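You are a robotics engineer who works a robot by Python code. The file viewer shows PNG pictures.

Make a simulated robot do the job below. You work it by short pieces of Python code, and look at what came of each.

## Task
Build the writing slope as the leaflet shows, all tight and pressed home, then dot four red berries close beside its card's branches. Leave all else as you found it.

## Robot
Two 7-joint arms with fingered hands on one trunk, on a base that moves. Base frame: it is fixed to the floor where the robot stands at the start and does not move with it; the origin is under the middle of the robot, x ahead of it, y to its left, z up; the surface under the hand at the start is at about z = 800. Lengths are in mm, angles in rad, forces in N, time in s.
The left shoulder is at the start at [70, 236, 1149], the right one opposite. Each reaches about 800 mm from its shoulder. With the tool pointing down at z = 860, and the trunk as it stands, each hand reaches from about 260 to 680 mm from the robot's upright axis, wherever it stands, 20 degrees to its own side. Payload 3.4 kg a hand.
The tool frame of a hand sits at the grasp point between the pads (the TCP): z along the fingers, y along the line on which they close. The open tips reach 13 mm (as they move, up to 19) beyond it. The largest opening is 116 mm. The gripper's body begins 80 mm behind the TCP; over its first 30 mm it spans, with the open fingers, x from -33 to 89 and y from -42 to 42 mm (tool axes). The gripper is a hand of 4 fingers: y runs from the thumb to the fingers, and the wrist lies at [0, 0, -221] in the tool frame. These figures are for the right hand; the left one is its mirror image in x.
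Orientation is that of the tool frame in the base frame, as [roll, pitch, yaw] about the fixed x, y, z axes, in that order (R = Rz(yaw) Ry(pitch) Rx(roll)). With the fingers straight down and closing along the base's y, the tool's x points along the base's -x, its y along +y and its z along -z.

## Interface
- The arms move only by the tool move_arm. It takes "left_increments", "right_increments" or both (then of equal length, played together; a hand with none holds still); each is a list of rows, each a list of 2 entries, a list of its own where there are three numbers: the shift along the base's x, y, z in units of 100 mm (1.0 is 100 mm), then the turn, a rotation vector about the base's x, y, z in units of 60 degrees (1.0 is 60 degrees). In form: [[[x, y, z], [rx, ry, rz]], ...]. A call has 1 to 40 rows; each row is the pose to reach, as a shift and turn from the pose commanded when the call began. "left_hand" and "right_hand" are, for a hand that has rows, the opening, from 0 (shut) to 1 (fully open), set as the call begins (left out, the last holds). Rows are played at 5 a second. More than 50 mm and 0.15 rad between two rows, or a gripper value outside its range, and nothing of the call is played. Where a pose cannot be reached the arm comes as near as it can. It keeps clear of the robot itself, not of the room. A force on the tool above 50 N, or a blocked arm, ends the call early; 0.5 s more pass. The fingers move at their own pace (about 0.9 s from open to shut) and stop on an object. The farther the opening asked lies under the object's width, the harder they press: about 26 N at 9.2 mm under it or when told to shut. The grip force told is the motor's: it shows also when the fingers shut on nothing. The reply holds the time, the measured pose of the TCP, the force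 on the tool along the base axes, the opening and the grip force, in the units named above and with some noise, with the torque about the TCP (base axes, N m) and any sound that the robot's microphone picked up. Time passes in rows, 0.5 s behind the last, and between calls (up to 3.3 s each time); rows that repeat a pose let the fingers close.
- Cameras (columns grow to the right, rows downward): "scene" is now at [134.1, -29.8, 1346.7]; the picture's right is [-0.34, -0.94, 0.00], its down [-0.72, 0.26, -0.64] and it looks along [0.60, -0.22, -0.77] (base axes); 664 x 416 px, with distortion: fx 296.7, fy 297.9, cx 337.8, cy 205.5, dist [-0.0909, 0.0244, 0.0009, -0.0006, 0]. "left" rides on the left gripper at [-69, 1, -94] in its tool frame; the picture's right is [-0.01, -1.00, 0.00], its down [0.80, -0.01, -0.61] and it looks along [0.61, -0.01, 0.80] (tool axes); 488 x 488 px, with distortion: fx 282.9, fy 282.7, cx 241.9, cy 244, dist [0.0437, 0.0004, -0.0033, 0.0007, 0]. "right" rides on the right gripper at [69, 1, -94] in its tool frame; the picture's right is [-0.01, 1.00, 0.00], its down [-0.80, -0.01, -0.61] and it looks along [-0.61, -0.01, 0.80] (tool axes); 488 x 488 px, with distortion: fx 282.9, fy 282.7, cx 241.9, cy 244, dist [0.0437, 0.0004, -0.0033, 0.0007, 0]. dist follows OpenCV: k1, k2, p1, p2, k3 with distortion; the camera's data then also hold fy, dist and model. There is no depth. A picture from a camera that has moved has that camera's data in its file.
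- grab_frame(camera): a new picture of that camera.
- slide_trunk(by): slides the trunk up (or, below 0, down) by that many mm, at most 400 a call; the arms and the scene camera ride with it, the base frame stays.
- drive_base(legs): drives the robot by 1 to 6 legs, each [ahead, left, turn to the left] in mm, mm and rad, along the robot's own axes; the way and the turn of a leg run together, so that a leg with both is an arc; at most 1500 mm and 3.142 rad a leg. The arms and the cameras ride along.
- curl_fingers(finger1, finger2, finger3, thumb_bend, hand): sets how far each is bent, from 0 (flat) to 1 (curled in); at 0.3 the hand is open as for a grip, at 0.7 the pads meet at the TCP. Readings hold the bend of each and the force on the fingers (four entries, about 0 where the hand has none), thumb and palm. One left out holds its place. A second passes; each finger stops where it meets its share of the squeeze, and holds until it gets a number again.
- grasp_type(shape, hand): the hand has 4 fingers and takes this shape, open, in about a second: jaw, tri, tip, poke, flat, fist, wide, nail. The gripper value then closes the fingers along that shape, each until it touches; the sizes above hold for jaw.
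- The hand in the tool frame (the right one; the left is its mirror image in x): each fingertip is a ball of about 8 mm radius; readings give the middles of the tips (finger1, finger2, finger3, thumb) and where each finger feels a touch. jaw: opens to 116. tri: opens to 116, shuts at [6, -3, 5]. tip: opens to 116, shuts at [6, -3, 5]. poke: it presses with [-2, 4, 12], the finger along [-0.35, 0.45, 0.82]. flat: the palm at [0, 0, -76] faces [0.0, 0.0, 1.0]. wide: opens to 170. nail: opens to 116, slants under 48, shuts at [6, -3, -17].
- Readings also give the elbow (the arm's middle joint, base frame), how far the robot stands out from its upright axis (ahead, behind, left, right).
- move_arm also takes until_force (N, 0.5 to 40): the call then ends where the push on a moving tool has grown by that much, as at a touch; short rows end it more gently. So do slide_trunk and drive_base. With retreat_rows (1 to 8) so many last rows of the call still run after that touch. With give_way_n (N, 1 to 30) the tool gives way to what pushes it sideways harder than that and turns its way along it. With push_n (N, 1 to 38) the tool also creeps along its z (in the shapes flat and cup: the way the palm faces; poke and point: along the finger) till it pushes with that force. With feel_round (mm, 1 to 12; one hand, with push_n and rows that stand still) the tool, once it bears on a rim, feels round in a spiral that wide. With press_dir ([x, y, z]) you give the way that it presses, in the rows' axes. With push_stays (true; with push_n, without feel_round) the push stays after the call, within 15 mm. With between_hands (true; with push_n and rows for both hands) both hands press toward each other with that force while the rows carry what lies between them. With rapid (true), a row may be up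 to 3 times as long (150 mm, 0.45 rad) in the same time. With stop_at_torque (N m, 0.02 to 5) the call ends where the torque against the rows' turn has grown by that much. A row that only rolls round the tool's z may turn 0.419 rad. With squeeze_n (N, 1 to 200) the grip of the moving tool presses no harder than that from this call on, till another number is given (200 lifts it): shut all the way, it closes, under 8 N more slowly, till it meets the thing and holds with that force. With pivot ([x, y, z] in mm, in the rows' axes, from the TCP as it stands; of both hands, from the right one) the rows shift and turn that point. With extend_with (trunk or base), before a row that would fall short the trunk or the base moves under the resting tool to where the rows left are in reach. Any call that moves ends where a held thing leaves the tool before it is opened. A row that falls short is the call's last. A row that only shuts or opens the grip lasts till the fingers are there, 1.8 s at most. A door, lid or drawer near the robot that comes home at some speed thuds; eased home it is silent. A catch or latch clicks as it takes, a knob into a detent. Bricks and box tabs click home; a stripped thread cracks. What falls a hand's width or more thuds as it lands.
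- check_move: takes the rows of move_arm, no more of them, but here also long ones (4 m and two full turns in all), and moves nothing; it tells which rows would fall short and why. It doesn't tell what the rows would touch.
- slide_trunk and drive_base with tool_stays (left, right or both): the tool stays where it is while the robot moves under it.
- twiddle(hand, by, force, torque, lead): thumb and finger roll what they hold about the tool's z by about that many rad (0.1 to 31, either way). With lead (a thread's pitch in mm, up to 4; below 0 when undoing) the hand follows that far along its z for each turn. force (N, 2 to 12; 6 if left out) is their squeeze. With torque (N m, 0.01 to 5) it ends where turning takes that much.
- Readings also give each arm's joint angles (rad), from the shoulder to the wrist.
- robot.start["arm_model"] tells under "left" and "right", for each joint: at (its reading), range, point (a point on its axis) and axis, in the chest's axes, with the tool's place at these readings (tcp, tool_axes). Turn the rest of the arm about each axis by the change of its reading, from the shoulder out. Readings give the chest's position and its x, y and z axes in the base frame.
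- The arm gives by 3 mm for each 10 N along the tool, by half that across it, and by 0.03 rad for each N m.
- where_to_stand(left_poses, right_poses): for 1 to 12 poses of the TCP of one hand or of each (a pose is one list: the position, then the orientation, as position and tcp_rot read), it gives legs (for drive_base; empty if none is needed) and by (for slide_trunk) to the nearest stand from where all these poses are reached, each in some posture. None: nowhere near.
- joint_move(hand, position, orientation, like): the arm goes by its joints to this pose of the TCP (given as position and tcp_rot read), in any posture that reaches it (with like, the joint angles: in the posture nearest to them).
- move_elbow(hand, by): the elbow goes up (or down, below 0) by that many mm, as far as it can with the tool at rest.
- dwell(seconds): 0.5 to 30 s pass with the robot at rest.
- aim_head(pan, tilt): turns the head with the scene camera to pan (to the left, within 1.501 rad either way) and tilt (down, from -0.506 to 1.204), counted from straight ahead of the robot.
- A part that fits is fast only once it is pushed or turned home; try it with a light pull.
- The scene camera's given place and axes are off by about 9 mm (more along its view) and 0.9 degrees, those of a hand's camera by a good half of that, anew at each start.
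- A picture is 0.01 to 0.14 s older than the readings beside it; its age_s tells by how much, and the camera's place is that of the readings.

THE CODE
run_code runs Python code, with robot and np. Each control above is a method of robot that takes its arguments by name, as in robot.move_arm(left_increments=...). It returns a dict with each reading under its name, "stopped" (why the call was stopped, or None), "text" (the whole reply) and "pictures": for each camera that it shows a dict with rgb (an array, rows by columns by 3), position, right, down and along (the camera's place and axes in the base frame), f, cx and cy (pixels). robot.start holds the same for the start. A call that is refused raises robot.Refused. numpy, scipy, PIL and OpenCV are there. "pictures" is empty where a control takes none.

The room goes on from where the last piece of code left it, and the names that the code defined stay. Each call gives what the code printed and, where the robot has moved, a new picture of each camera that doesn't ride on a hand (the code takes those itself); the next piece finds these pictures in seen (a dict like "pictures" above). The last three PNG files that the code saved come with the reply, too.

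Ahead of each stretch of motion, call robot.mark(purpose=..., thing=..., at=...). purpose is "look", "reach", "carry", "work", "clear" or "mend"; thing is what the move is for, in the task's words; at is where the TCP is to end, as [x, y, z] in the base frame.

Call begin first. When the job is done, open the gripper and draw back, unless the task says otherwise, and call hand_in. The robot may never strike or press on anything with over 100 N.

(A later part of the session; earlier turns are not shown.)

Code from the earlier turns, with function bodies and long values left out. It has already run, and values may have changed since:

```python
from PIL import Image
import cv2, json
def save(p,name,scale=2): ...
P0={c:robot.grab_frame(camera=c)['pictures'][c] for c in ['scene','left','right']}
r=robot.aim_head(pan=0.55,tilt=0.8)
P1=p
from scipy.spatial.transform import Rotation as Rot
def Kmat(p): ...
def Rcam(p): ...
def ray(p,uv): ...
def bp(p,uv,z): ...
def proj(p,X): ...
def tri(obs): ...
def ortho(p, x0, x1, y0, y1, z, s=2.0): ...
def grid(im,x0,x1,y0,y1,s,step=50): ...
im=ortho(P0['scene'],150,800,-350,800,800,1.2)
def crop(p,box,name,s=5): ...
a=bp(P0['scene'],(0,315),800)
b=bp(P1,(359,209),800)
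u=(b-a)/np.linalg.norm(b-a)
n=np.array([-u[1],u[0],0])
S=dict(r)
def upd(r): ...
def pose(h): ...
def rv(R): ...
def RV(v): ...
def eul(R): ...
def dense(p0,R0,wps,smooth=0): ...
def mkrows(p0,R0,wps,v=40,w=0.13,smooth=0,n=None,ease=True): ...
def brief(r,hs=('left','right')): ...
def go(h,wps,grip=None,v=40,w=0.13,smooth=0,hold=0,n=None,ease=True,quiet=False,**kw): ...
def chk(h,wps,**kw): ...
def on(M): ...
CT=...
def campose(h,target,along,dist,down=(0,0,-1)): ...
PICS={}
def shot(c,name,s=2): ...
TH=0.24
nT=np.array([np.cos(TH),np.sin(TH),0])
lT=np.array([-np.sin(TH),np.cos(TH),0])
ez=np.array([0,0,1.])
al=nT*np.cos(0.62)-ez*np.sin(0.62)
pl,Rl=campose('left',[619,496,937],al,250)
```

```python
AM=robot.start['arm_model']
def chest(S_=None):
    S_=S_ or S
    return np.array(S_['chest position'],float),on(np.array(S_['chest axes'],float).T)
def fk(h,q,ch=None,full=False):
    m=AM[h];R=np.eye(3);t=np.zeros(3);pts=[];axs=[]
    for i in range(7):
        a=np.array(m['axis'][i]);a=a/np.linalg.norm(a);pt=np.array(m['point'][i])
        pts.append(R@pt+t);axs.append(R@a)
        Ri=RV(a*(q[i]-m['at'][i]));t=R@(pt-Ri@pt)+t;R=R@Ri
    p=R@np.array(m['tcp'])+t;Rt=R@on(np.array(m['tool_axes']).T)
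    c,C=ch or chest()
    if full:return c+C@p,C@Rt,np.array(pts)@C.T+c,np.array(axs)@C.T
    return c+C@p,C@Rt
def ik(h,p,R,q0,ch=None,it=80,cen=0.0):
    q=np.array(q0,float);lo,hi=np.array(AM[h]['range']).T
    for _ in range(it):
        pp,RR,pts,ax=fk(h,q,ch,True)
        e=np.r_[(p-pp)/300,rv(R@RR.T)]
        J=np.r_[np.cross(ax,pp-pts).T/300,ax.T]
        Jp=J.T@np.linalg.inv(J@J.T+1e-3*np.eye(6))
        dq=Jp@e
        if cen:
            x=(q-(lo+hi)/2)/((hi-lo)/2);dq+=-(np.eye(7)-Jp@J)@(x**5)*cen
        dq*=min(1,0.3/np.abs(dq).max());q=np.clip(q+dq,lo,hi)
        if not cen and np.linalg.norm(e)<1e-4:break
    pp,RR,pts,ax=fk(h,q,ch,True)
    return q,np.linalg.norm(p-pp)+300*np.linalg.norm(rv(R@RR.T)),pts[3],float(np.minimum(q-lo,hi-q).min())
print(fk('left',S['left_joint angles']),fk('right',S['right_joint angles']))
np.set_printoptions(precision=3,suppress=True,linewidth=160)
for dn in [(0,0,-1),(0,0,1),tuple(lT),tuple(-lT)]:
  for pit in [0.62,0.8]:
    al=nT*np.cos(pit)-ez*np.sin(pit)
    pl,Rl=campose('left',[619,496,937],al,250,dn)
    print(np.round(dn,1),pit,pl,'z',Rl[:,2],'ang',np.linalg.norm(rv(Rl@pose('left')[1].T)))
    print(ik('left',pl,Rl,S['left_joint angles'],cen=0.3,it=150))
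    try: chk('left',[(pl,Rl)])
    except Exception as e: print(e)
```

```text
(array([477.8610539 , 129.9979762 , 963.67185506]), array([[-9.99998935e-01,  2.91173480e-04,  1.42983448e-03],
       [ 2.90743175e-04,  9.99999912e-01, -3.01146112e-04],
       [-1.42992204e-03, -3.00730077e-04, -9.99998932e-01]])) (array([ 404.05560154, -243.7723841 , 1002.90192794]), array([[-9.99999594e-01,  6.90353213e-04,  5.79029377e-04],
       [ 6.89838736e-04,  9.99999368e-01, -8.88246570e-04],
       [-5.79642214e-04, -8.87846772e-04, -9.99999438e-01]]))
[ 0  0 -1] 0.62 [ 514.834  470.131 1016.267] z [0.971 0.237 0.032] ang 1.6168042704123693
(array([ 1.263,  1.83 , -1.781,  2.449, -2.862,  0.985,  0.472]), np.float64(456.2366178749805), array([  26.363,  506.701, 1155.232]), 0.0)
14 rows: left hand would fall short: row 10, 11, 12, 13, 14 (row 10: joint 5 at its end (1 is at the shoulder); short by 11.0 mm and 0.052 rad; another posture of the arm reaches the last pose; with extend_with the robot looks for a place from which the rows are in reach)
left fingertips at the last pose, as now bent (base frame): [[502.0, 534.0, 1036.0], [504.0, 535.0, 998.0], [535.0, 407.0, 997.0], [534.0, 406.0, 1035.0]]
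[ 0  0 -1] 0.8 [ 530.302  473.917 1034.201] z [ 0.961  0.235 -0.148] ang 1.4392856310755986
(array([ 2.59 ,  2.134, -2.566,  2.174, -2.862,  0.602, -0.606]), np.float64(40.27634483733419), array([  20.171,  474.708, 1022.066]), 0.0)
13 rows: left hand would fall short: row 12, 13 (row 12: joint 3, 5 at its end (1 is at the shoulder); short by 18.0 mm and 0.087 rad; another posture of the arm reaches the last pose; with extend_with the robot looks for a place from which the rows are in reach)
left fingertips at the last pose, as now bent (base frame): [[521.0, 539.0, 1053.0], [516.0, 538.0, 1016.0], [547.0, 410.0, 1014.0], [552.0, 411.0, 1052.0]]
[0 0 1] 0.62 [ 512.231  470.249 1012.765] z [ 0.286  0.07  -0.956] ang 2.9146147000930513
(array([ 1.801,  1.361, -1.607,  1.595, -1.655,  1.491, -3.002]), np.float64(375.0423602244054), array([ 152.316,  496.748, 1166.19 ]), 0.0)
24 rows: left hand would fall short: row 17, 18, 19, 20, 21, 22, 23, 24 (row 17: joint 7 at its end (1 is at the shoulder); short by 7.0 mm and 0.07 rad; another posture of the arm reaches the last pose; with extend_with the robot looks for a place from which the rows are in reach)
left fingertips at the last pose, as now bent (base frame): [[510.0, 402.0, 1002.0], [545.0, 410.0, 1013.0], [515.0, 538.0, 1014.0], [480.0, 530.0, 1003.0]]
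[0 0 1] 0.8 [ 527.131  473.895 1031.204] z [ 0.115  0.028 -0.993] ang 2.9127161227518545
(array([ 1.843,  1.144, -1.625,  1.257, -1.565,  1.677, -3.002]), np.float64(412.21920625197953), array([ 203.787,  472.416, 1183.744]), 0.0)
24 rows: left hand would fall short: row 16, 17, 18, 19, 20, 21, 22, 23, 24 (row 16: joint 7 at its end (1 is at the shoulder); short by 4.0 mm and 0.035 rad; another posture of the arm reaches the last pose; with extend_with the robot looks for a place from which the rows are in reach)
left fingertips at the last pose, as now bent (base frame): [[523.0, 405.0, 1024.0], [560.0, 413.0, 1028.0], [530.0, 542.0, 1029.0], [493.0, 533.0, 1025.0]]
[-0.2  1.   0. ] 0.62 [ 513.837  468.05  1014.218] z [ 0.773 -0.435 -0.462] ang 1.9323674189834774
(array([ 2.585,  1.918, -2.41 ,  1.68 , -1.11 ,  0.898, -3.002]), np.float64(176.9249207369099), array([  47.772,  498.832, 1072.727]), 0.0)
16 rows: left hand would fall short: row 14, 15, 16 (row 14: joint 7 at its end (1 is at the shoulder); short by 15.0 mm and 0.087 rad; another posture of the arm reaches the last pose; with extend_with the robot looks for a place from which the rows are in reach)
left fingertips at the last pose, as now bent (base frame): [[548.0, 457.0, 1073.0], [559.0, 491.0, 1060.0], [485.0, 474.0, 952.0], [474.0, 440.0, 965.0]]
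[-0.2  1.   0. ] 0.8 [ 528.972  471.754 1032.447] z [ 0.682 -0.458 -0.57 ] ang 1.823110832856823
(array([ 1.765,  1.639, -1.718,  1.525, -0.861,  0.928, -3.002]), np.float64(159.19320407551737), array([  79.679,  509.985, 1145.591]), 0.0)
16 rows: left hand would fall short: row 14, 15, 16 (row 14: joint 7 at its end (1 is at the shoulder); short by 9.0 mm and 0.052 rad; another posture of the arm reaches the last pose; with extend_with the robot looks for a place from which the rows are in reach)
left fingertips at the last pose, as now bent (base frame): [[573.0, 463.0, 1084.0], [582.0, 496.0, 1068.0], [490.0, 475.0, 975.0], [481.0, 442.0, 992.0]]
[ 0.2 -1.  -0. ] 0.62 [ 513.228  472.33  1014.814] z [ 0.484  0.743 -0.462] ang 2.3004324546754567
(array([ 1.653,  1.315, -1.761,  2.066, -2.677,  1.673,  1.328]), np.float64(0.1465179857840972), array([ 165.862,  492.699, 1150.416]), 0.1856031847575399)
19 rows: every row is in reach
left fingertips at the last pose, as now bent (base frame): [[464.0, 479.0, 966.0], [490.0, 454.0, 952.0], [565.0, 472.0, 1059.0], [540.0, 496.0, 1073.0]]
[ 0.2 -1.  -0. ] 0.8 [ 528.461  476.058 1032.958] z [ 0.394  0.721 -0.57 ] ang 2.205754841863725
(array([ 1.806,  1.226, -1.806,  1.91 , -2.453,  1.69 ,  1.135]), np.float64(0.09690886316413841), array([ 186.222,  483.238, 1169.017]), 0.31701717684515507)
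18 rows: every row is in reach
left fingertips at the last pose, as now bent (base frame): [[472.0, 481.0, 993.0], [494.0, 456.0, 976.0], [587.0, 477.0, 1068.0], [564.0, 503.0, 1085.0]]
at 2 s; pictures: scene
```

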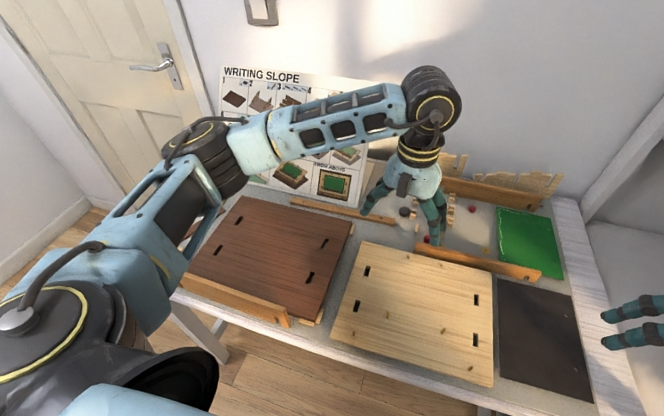

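```python
RD=np.diag([-1.,1,-1])
def Rz(a): return RV([0,0,a])
al=nT*np.cos(0.62)-ez*np.sin(0.62)
pl,Rl=campose('left',[619,496,937],al,250,(0,0,1))
robot.mark(purpose="look",thing="leaflet",at=list(map(float,pl)))
w1=([545,255,1000],Rz(2.0)@RD)
c=chk('left',[w1,(pl,Rl)])
if 'every row' in c['text']:
    go('left',[w1],w=0.14)
    shot('left','l1')
    go('left',[(pl,Rl)],w=0.14)
    p=shot('left','l2')
    Image.open('l2.png').rotate(180).save('l2.png')
    shot('scene','s2')
```

```text
28 rows: left hand would fall short: row 26, 27, 28 (row 26: joint 7 at its end (1 is at the shoulder); short by 4.0 mm and 1.309 rad; another posture of the arm reaches the last pose; with extend_with the robot looks for a place from which the rows are in reach)
left fingertips at the last pose, as now bent (base frame): [[510.0, 402.0, 1002.0], [545.0, 410.0, 1013.0], [515.0, 538.0, 1014.0], [480.0, 530.0, 1003.0]]
at 2 s; pictures: scene
```

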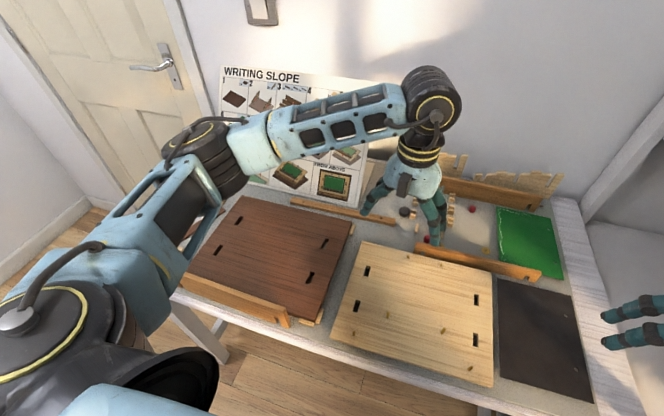

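```python
def trace(h,wps,q=None,start=None,ch=None,cen=0.05,verbose=False):
    p0,R0=start or pose(h);q=np.array(S[h+'_joint angles'] if q is None else q)
    rows=mkrows(p0,R0,wps);worst=(0,9)
    for a,b in rows:
        q,e,el,m=ik(h,p0+100*np.array(a),RV(np.array(b)*np.pi/3)@R0,q,ch,it=15,cen=cen)
        worst=(max(worst[0],e),min(worst[1],m))
        if verbose:print(q,round(e,1),el)
    return q,worst,el
print(trace('left',[w1,(pl,Rl)]))
c=chk('left',[w1])
if 'every row' in c['text']:
    go('left',[w1],w=0.14)
    shot('left','l1')
    c=chk('left',[(pl,Rl)])
    if 'every row' in c['text']:
        go('left',[(pl,Rl)],w=0.14)
        p=shot('left','l2')
        Image.open('l2.png').rotate(180).save('l2.png')
    shot('scene','s2')
```

```text
(array([ 1.762,  1.36 , -1.561,  1.592, -1.662,  1.499,  2.03 ]), (np.float64(0.017761613781552027), 0.23631426516161635), array([ 152.94 ,  496.677, 1164.274]))
17 rows: every row is in reach
left fingertips at the last pose, as now bent (base frame): [[476.0, 244.0, 995.0], [492.0, 210.0, 995.0], [612.0, 265.0, 995.0], [596.0, 299.0, 995.0]]
left p [544.2, 254.1, 999.6] rot [-3.141, 0.002, -1.147] F [0.3, 0.2, 0.1] M [0.0, 0.02, 0.02] open 115.9 grip 0.1 
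   ff [0.0, 0.1, 0.0, 0.0, 0.0, 0.0] q [1.529, 0.759, -1.264, 1.41, -1.653, 1.838, 1.059] elb [287.4, 402.6, 1145.0]
  > left joints allow a turn about the tool's z of: [4.014, -1.92]
12 rows: every row is in reach
left fingertips at the last pose, as now bent (base frame): [[511.0, 402.0, 1003.0], [546.0, 411.0, 1014.0], [516.0, 539.0, 1015.0], [480.0, 531.0, 1003.0]]
left p [510.9, 470.3, 1012.9] rot [-3.14, -0.301, 0.231] F [-0.4, 0.7, 0.2] M [0.02, 0.02, 0.02] open 115.9 grip 0.0 
   ff [0.0, 0.0, 0.0, 0.0, 0.0, 0.1] q [1.401, 1.358, -1.126, 1.611, -1.735, 1.58, 2.025] elb [154.5, 498.3, 1144.3]
  > left joints allow a turn about the tool's z of: [4.887, -0.873]
at 9 s; pictures: scene, l1.png, l2.png, s2.png
```

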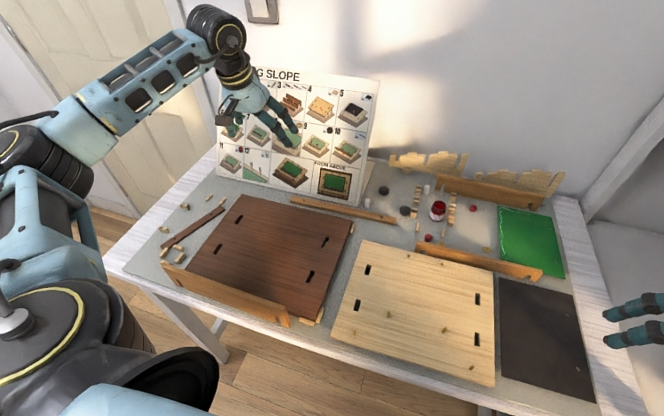

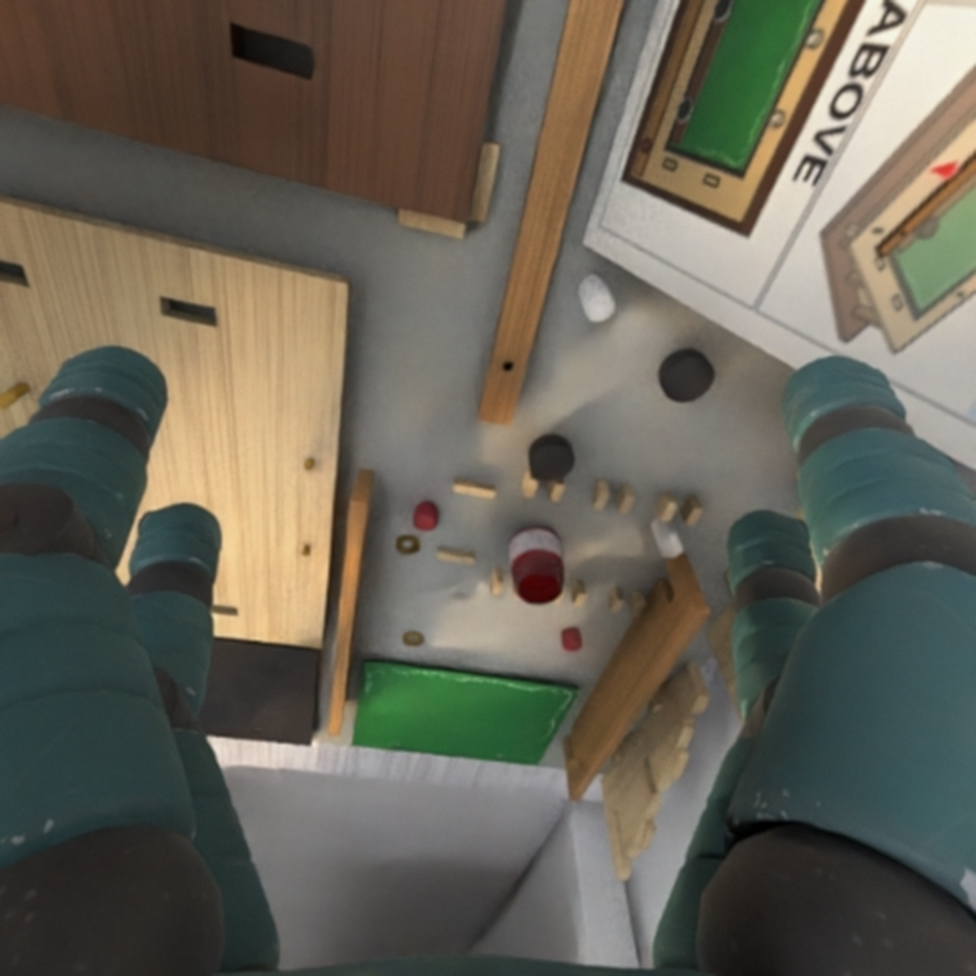

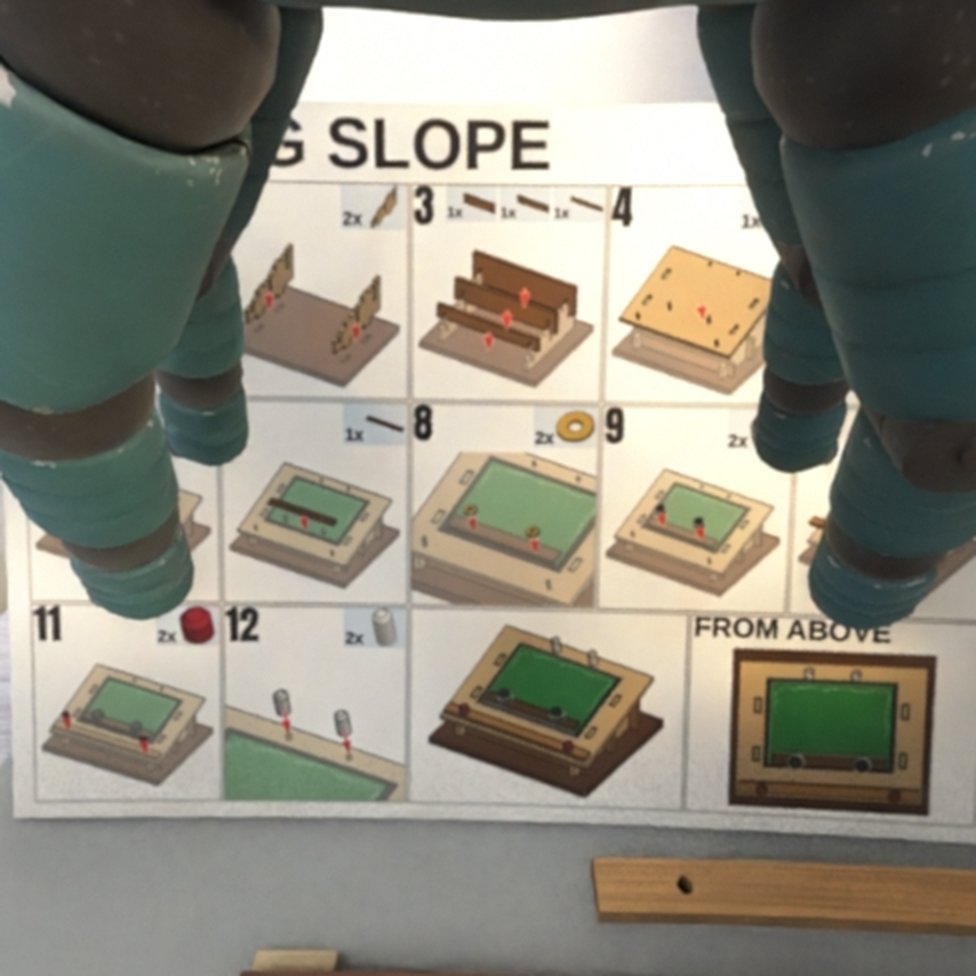

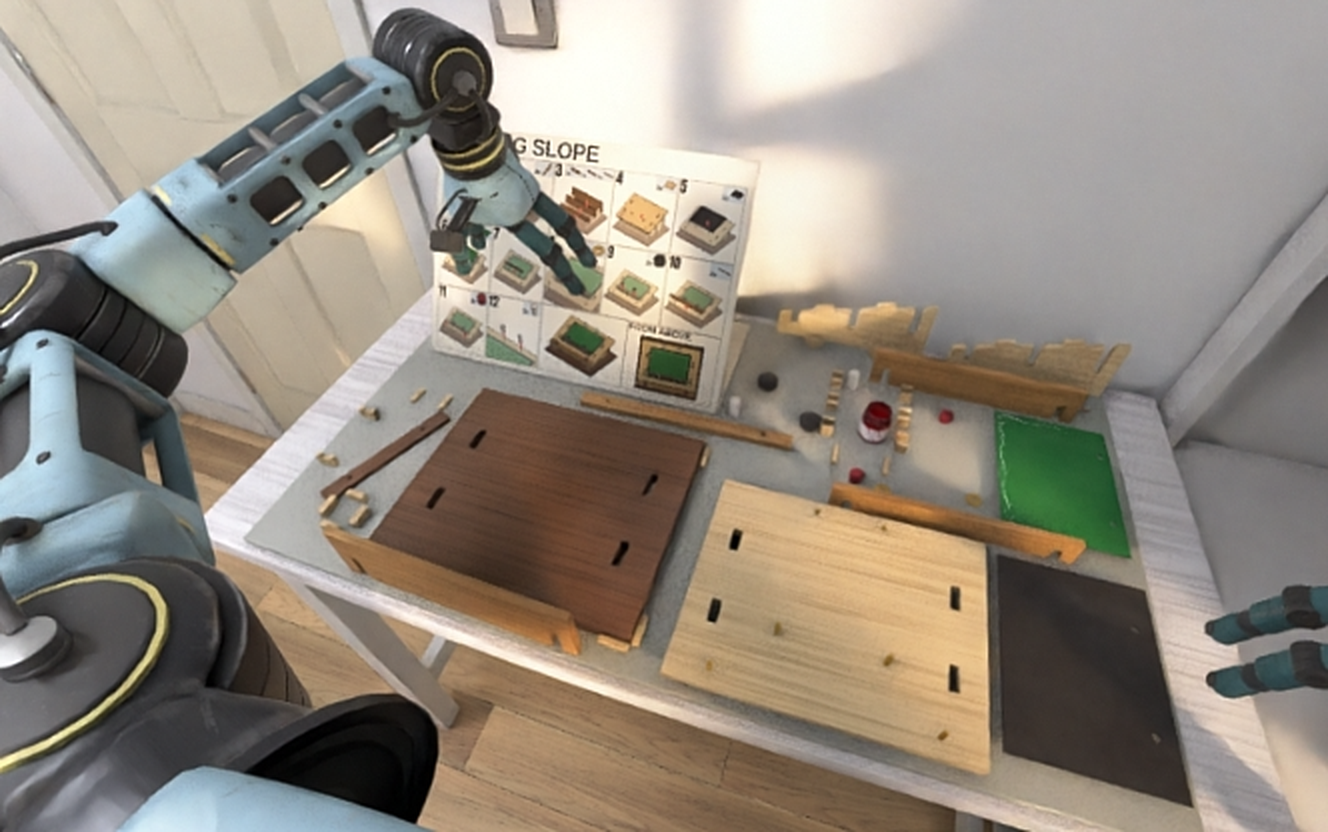

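```python
r=upd(robot.grasp_type(shape='wide',hand='left'));brief(r,('left',))
def avgshot(c,name,n=6,s=2,rot=0):
    ps=[robot.grab_frame(camera=c)['pictures'][c] for _ in range(n)]
    p=dict(ps[-1]);p['rgb']=np.mean([q['rgb'].astype(float) for q in ps],0)
    for k in ['position','right','down','along']: p[k]=np.mean([q[k] for q in ps],0)
    PICS[name]=p
    im=Image.fromarray(p['rgb'].round().astype('uint8'));im=im.resize((int(im.width*s),int(im.height*s)),Image.LANCZOS)
    if rot: im=im.rotate(rot)
    im.save(name+'.png');return p
t0=S['time']
p=avgshot('left','l3',6,3,180)
a=robot.grab_frame(camera='left');b=robot.grab_frame(camera='left')
print(a['text'],np.abs(a['pictures']['left']['rgb'].astype(float)-b['pictures']['left']['rgb']).mean(),a['pictures']['left']['position'],b['pictures']['left']['position'])
```

```text
left p [510.9, 470.2, 1013.0] rot [-3.141, -0.3, 0.231] F [-0.6, -0.3, 0.0] M [0.0, 0.0, 0.01] open 169.6 grip 0.1 
   ff [0.0, 0.0, 0.1, 0.0, 0.0, 0.0] q [1.401, 1.356, -1.126, 1.611, -1.735, 1.581, 2.025] elb [154.5, 498.3, 1144.3]
taken 0.9620789662277166 [ 419.8  448.5 1082.7] [ 419.8  448.5 1082.7]
at 10 s; pictures: scene, l3.png
```

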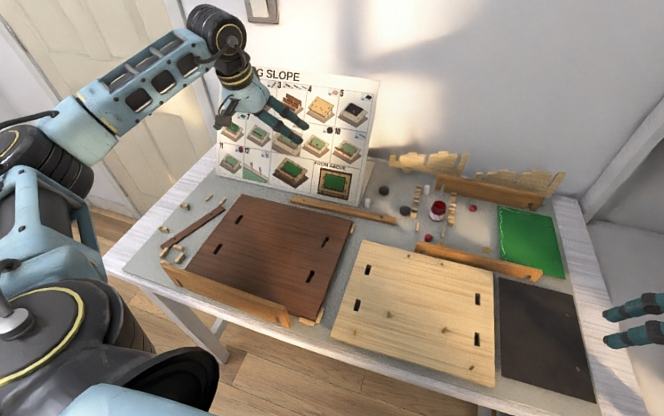

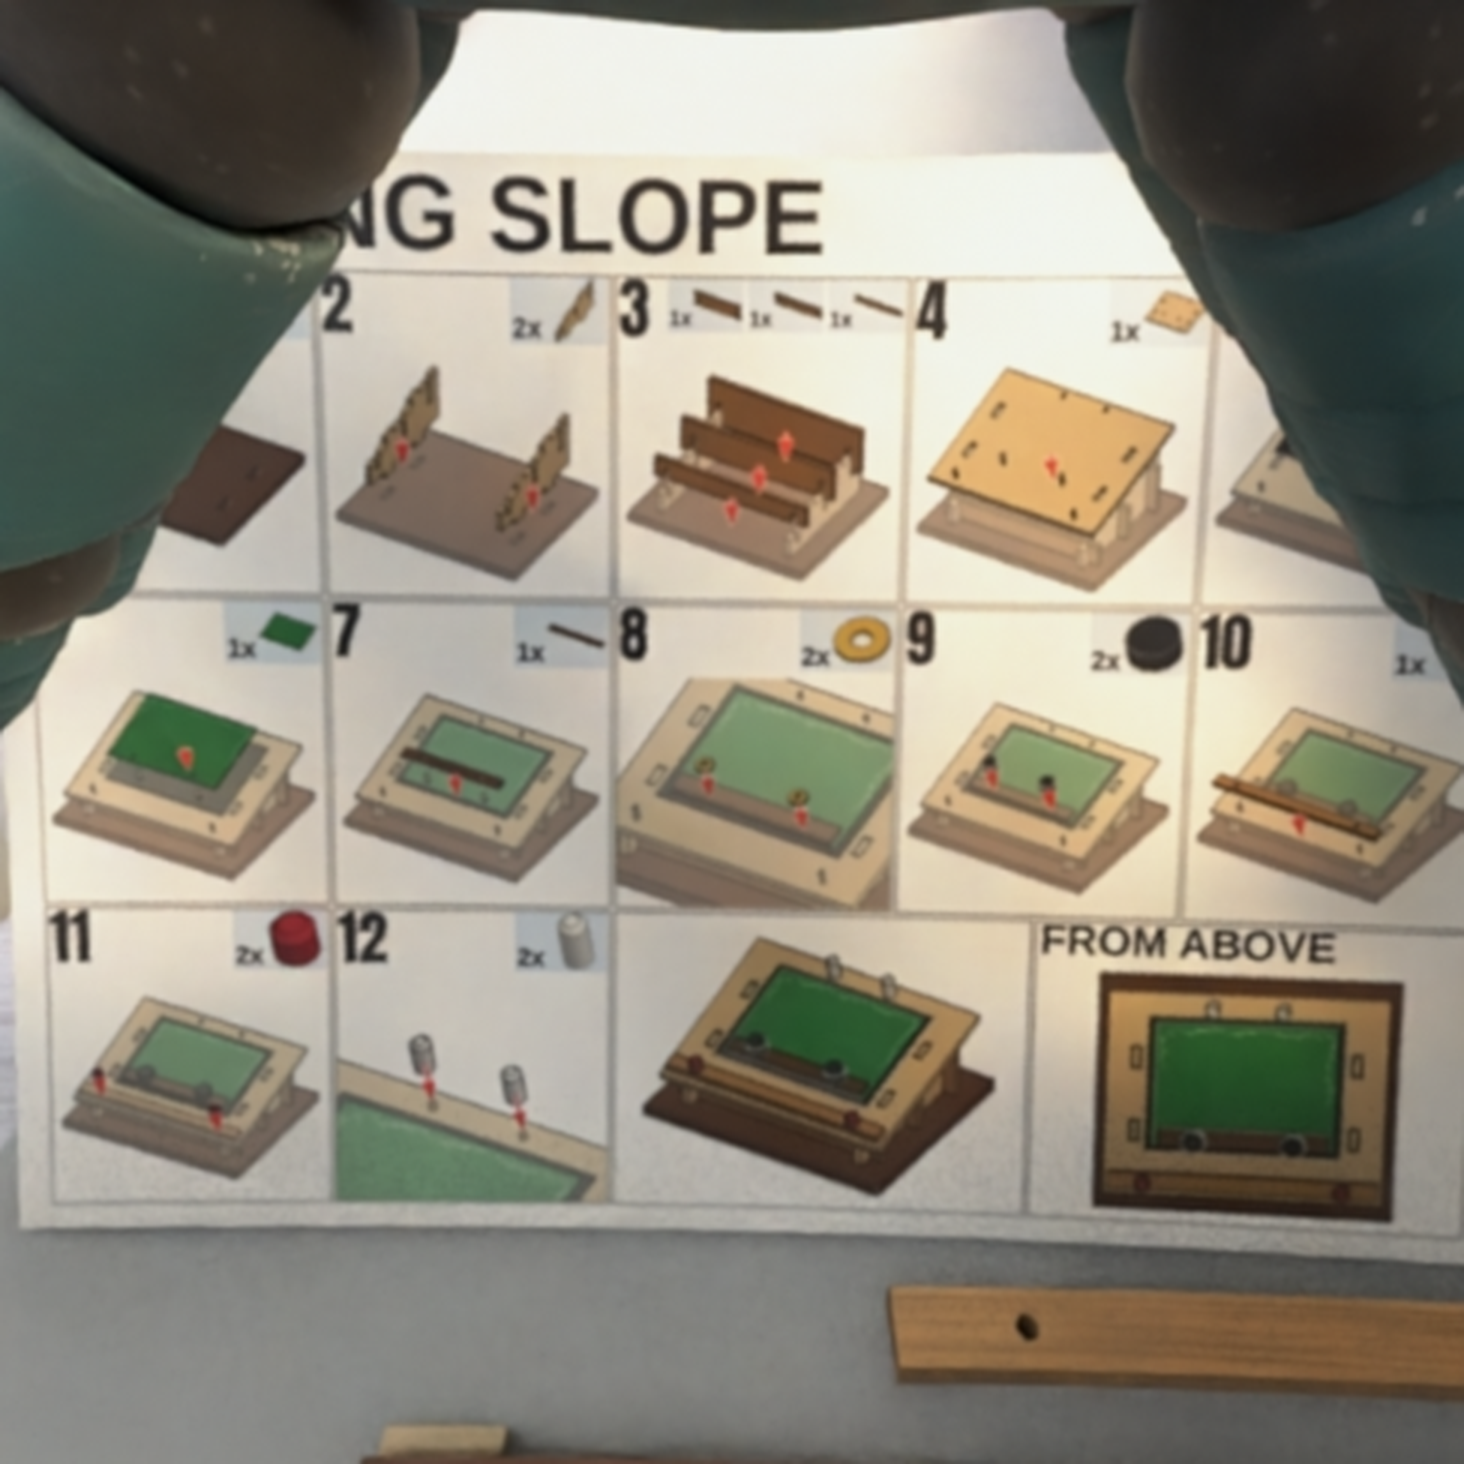

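```python
p=avgshot('scene','s3',8,2)
def crop(p,box,name,s=5,rot=0,sharp=0):
    a=p['rgb'].astype('float32')
    if sharp: a=a+sharp*(a-cv2.GaussianBlur(a,(0,0),1.0))
    im=Image.fromarray(a.clip(0,255).round().astype('uint8')).crop(box)
    im=im.resize((int(im.width*s),int(im.height*s)),Image.BICUBIC)
    if rot: im=im.rotate(rot,expand=True)
    im.save(name)
crop(p,(360,135,580,290),'c1.png',6.5,sharp=0.8)
crop(p,(140,180,340,340),'c2.png',6.5,sharp=0.8)
crop(PICS['l1'],(170,120,380,400),'c3.png',5,rot=90,sharp=1.0)
```

```text
at 10 s; pictures: c1.png, c2.png, c3.png
```

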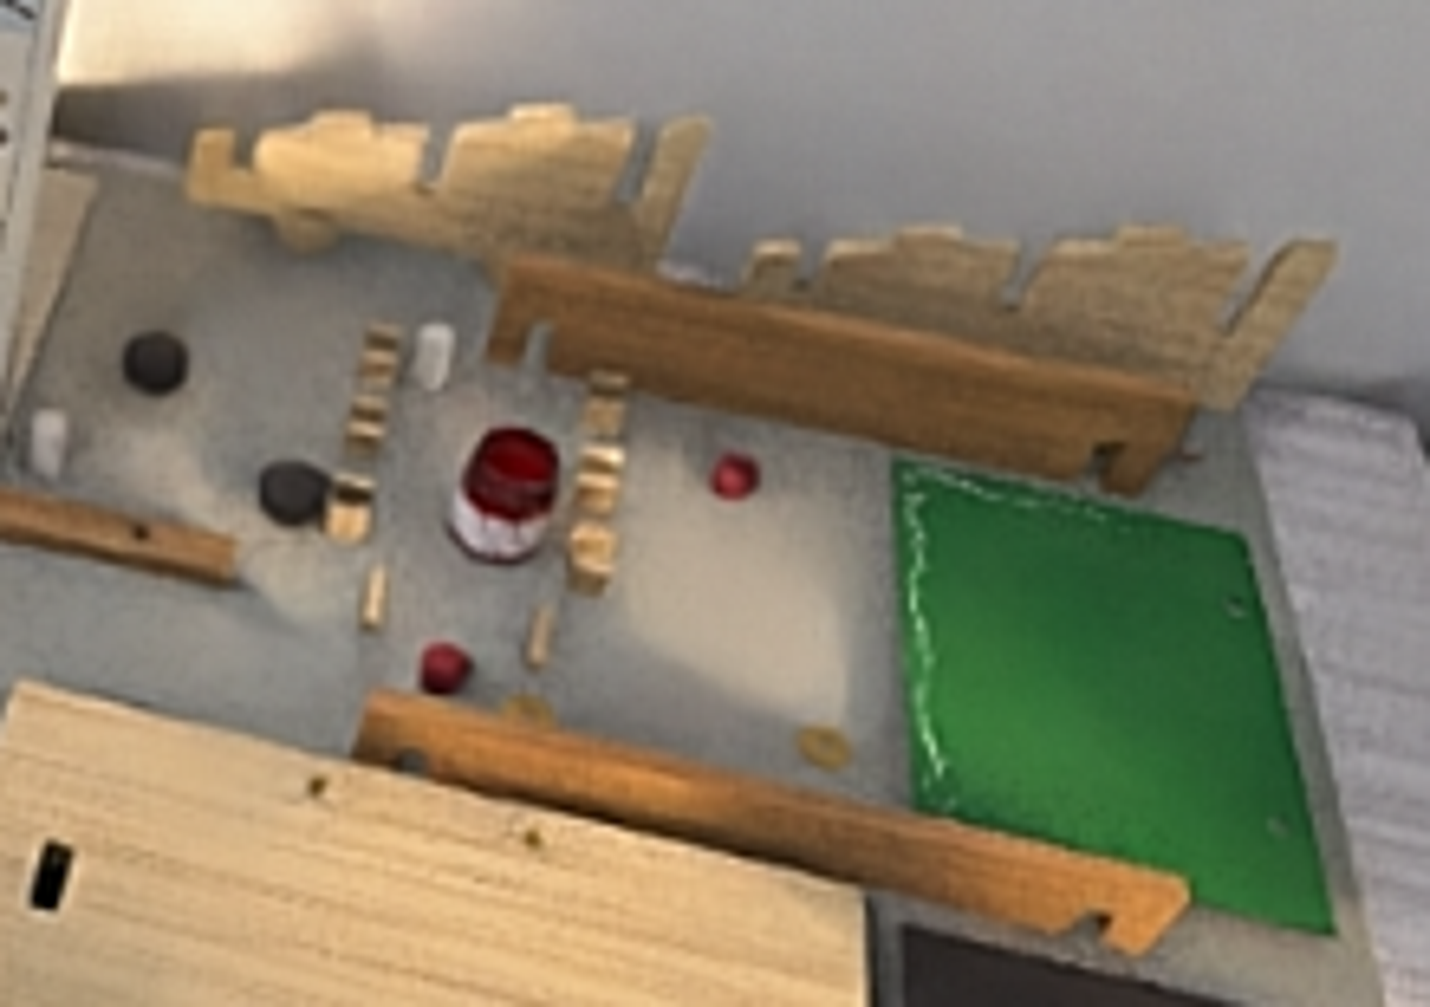

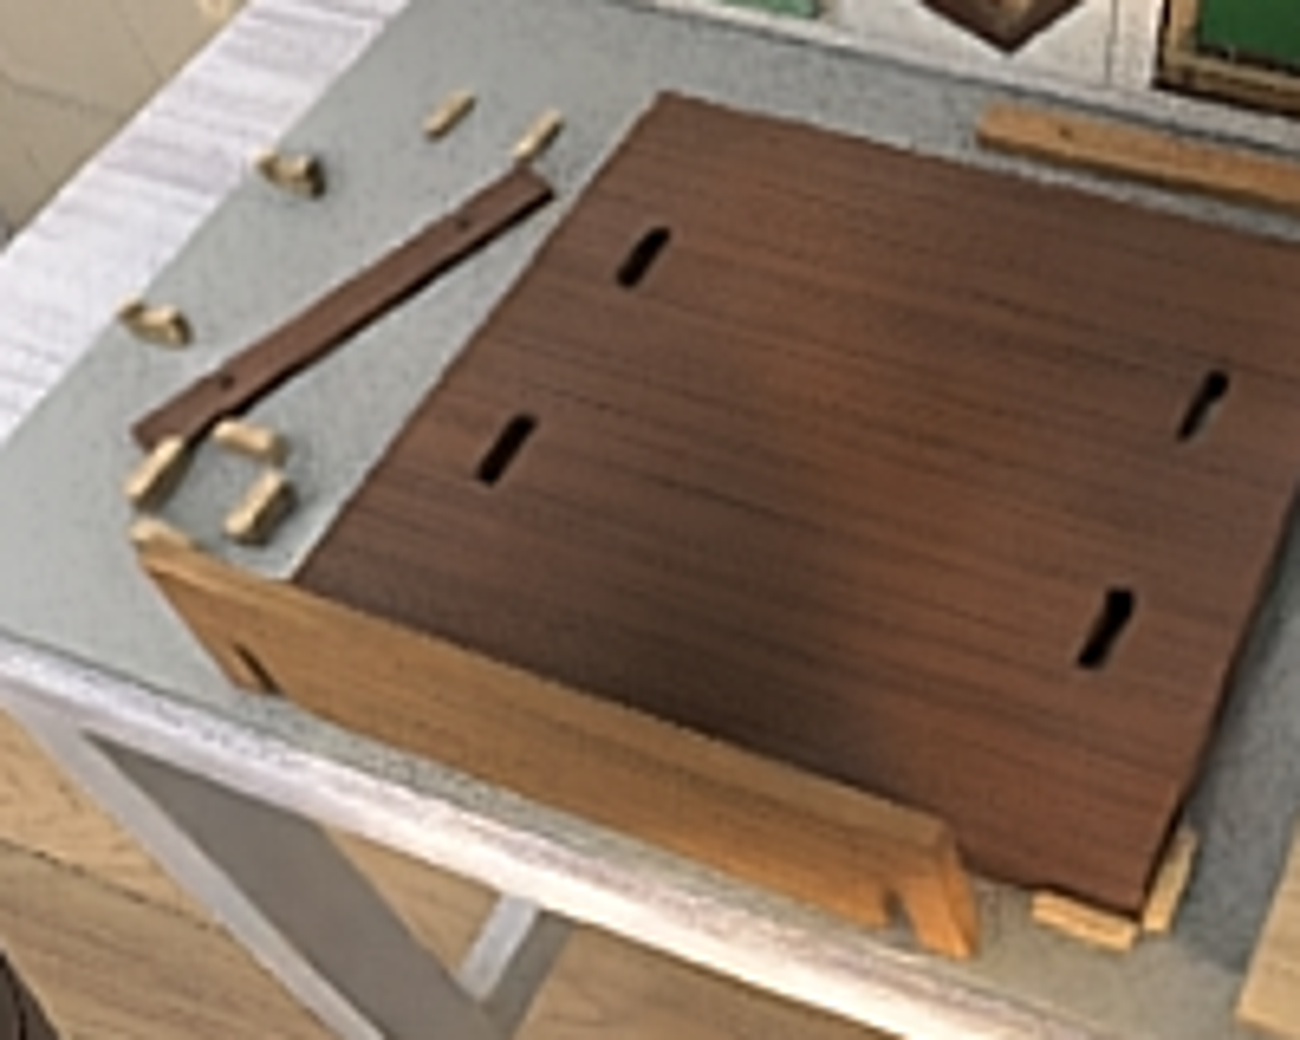

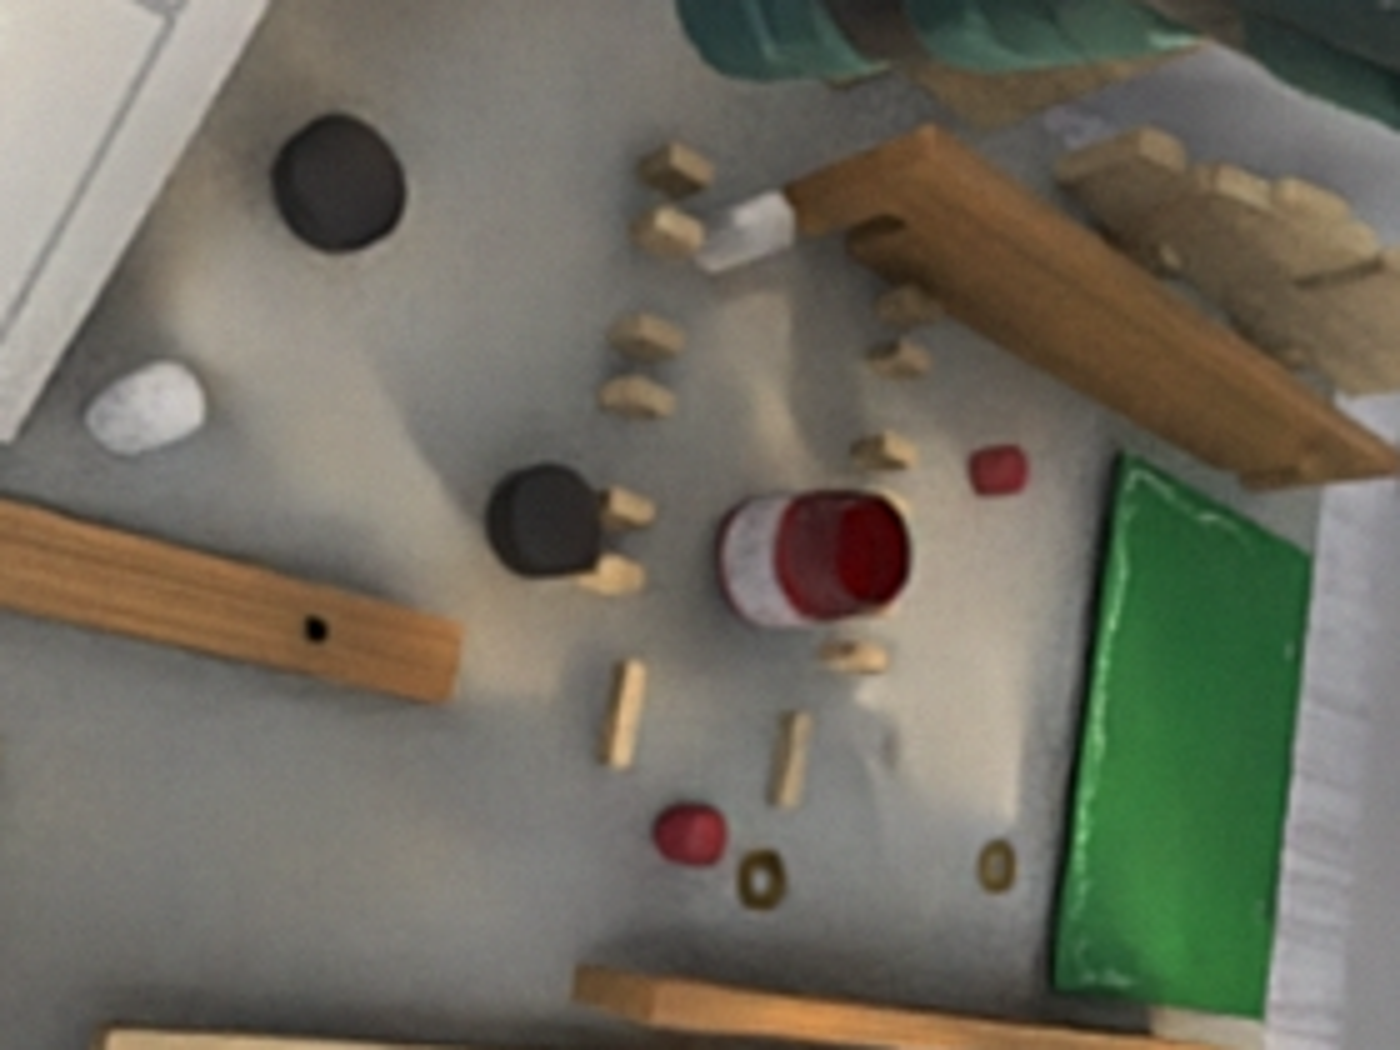

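```python
def T(X):
    X=np.array(X,float);return np.stack([X@nT,X@lT,X[...,2]],-1)
def B(n,l,z): return nT*n+lT*l+ez*z
s3=PICS['s3'];s0=P0['scene']
print('leg R',T(bp(s0,(378,342),0)),'shelf leg',T(bp(s0,(394,340),0)),'leg L',T(bp(s3,(225,362),0)))
def orthoT(p,n0,n1,l0,l1,z,s=2.0,plane=None):
    H=int((n1-n0)*s);W=int((l1-l0)*s)
    ns=n1-(np.arange(H)+.5)/s; ls=l1-(np.arange(W)+.5)/s
    N,L=np.meshgrid(ns,ls,indexing='ij')
    if plane is None: P=N[...,None]*nT+L[...,None]*lT+z*ez
    else:
        o,a,b,c=plane;P=o+N[...,None]*a+L[...,None]*b+z*c
    P=P.reshape(-1,3)
    c=(P-np.array(p['position']))@Rcam(p)
    x=c[:,0]/c[:,2];y=c[:,1]/c[:,2];k1,k2,p1,p2,k3=p['dist'];r2=x*x+y*y
    f=1+k1*r2+k2*r2*r2
    u=(x*f+2*p1*x*y+p2*(r2+2*x*x))*p['f']+p['cx'];v=(y*f+p1*(r2+2*y*y)+2*p2*x*y)*p['fy']+p['cy']
    bad=(c[:,2]<=0)|(r2>3.5);u[bad]=-10;v[bad]=-10
    return cv2.remap(p['rgb'].astype('float32'),u.reshape(H,W).astype('float32'),v.reshape(H,W).astype('float32'),cv2.INTER_CUBIC).clip(0,255).astype('uint8')
def oT(p,name,n0,n1,l0,l1,z,s=2.0,step=50,plane=None,gain=1):
    im=orthoT(p,n0,n1,l0,l1,z,s,plane)
    if gain!=1: im=(im.astype(float)*gain).clip(0,255).astype('uint8')
    im=grid(im,n0,n1,l0,l1,s,step);Image.fromarray(im).save(name);return im
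oT(s3,'o1.png',230,950,-480,680,800,1.25);
oT(PICS['l1'],'o2.png',400,950,-400,330,800,1.8);
oT(P0['right'],'o3.png',230,950,-480,-100,800,1.8);
```

```text
leg R [ 326.244 -407.458    0.   ] shelf leg [ 293.267 -470.464    0.   ] leg L [347.038 591.873   0.   ]
at 10 s; pictures: o1.png, o2.png, o3.png
```

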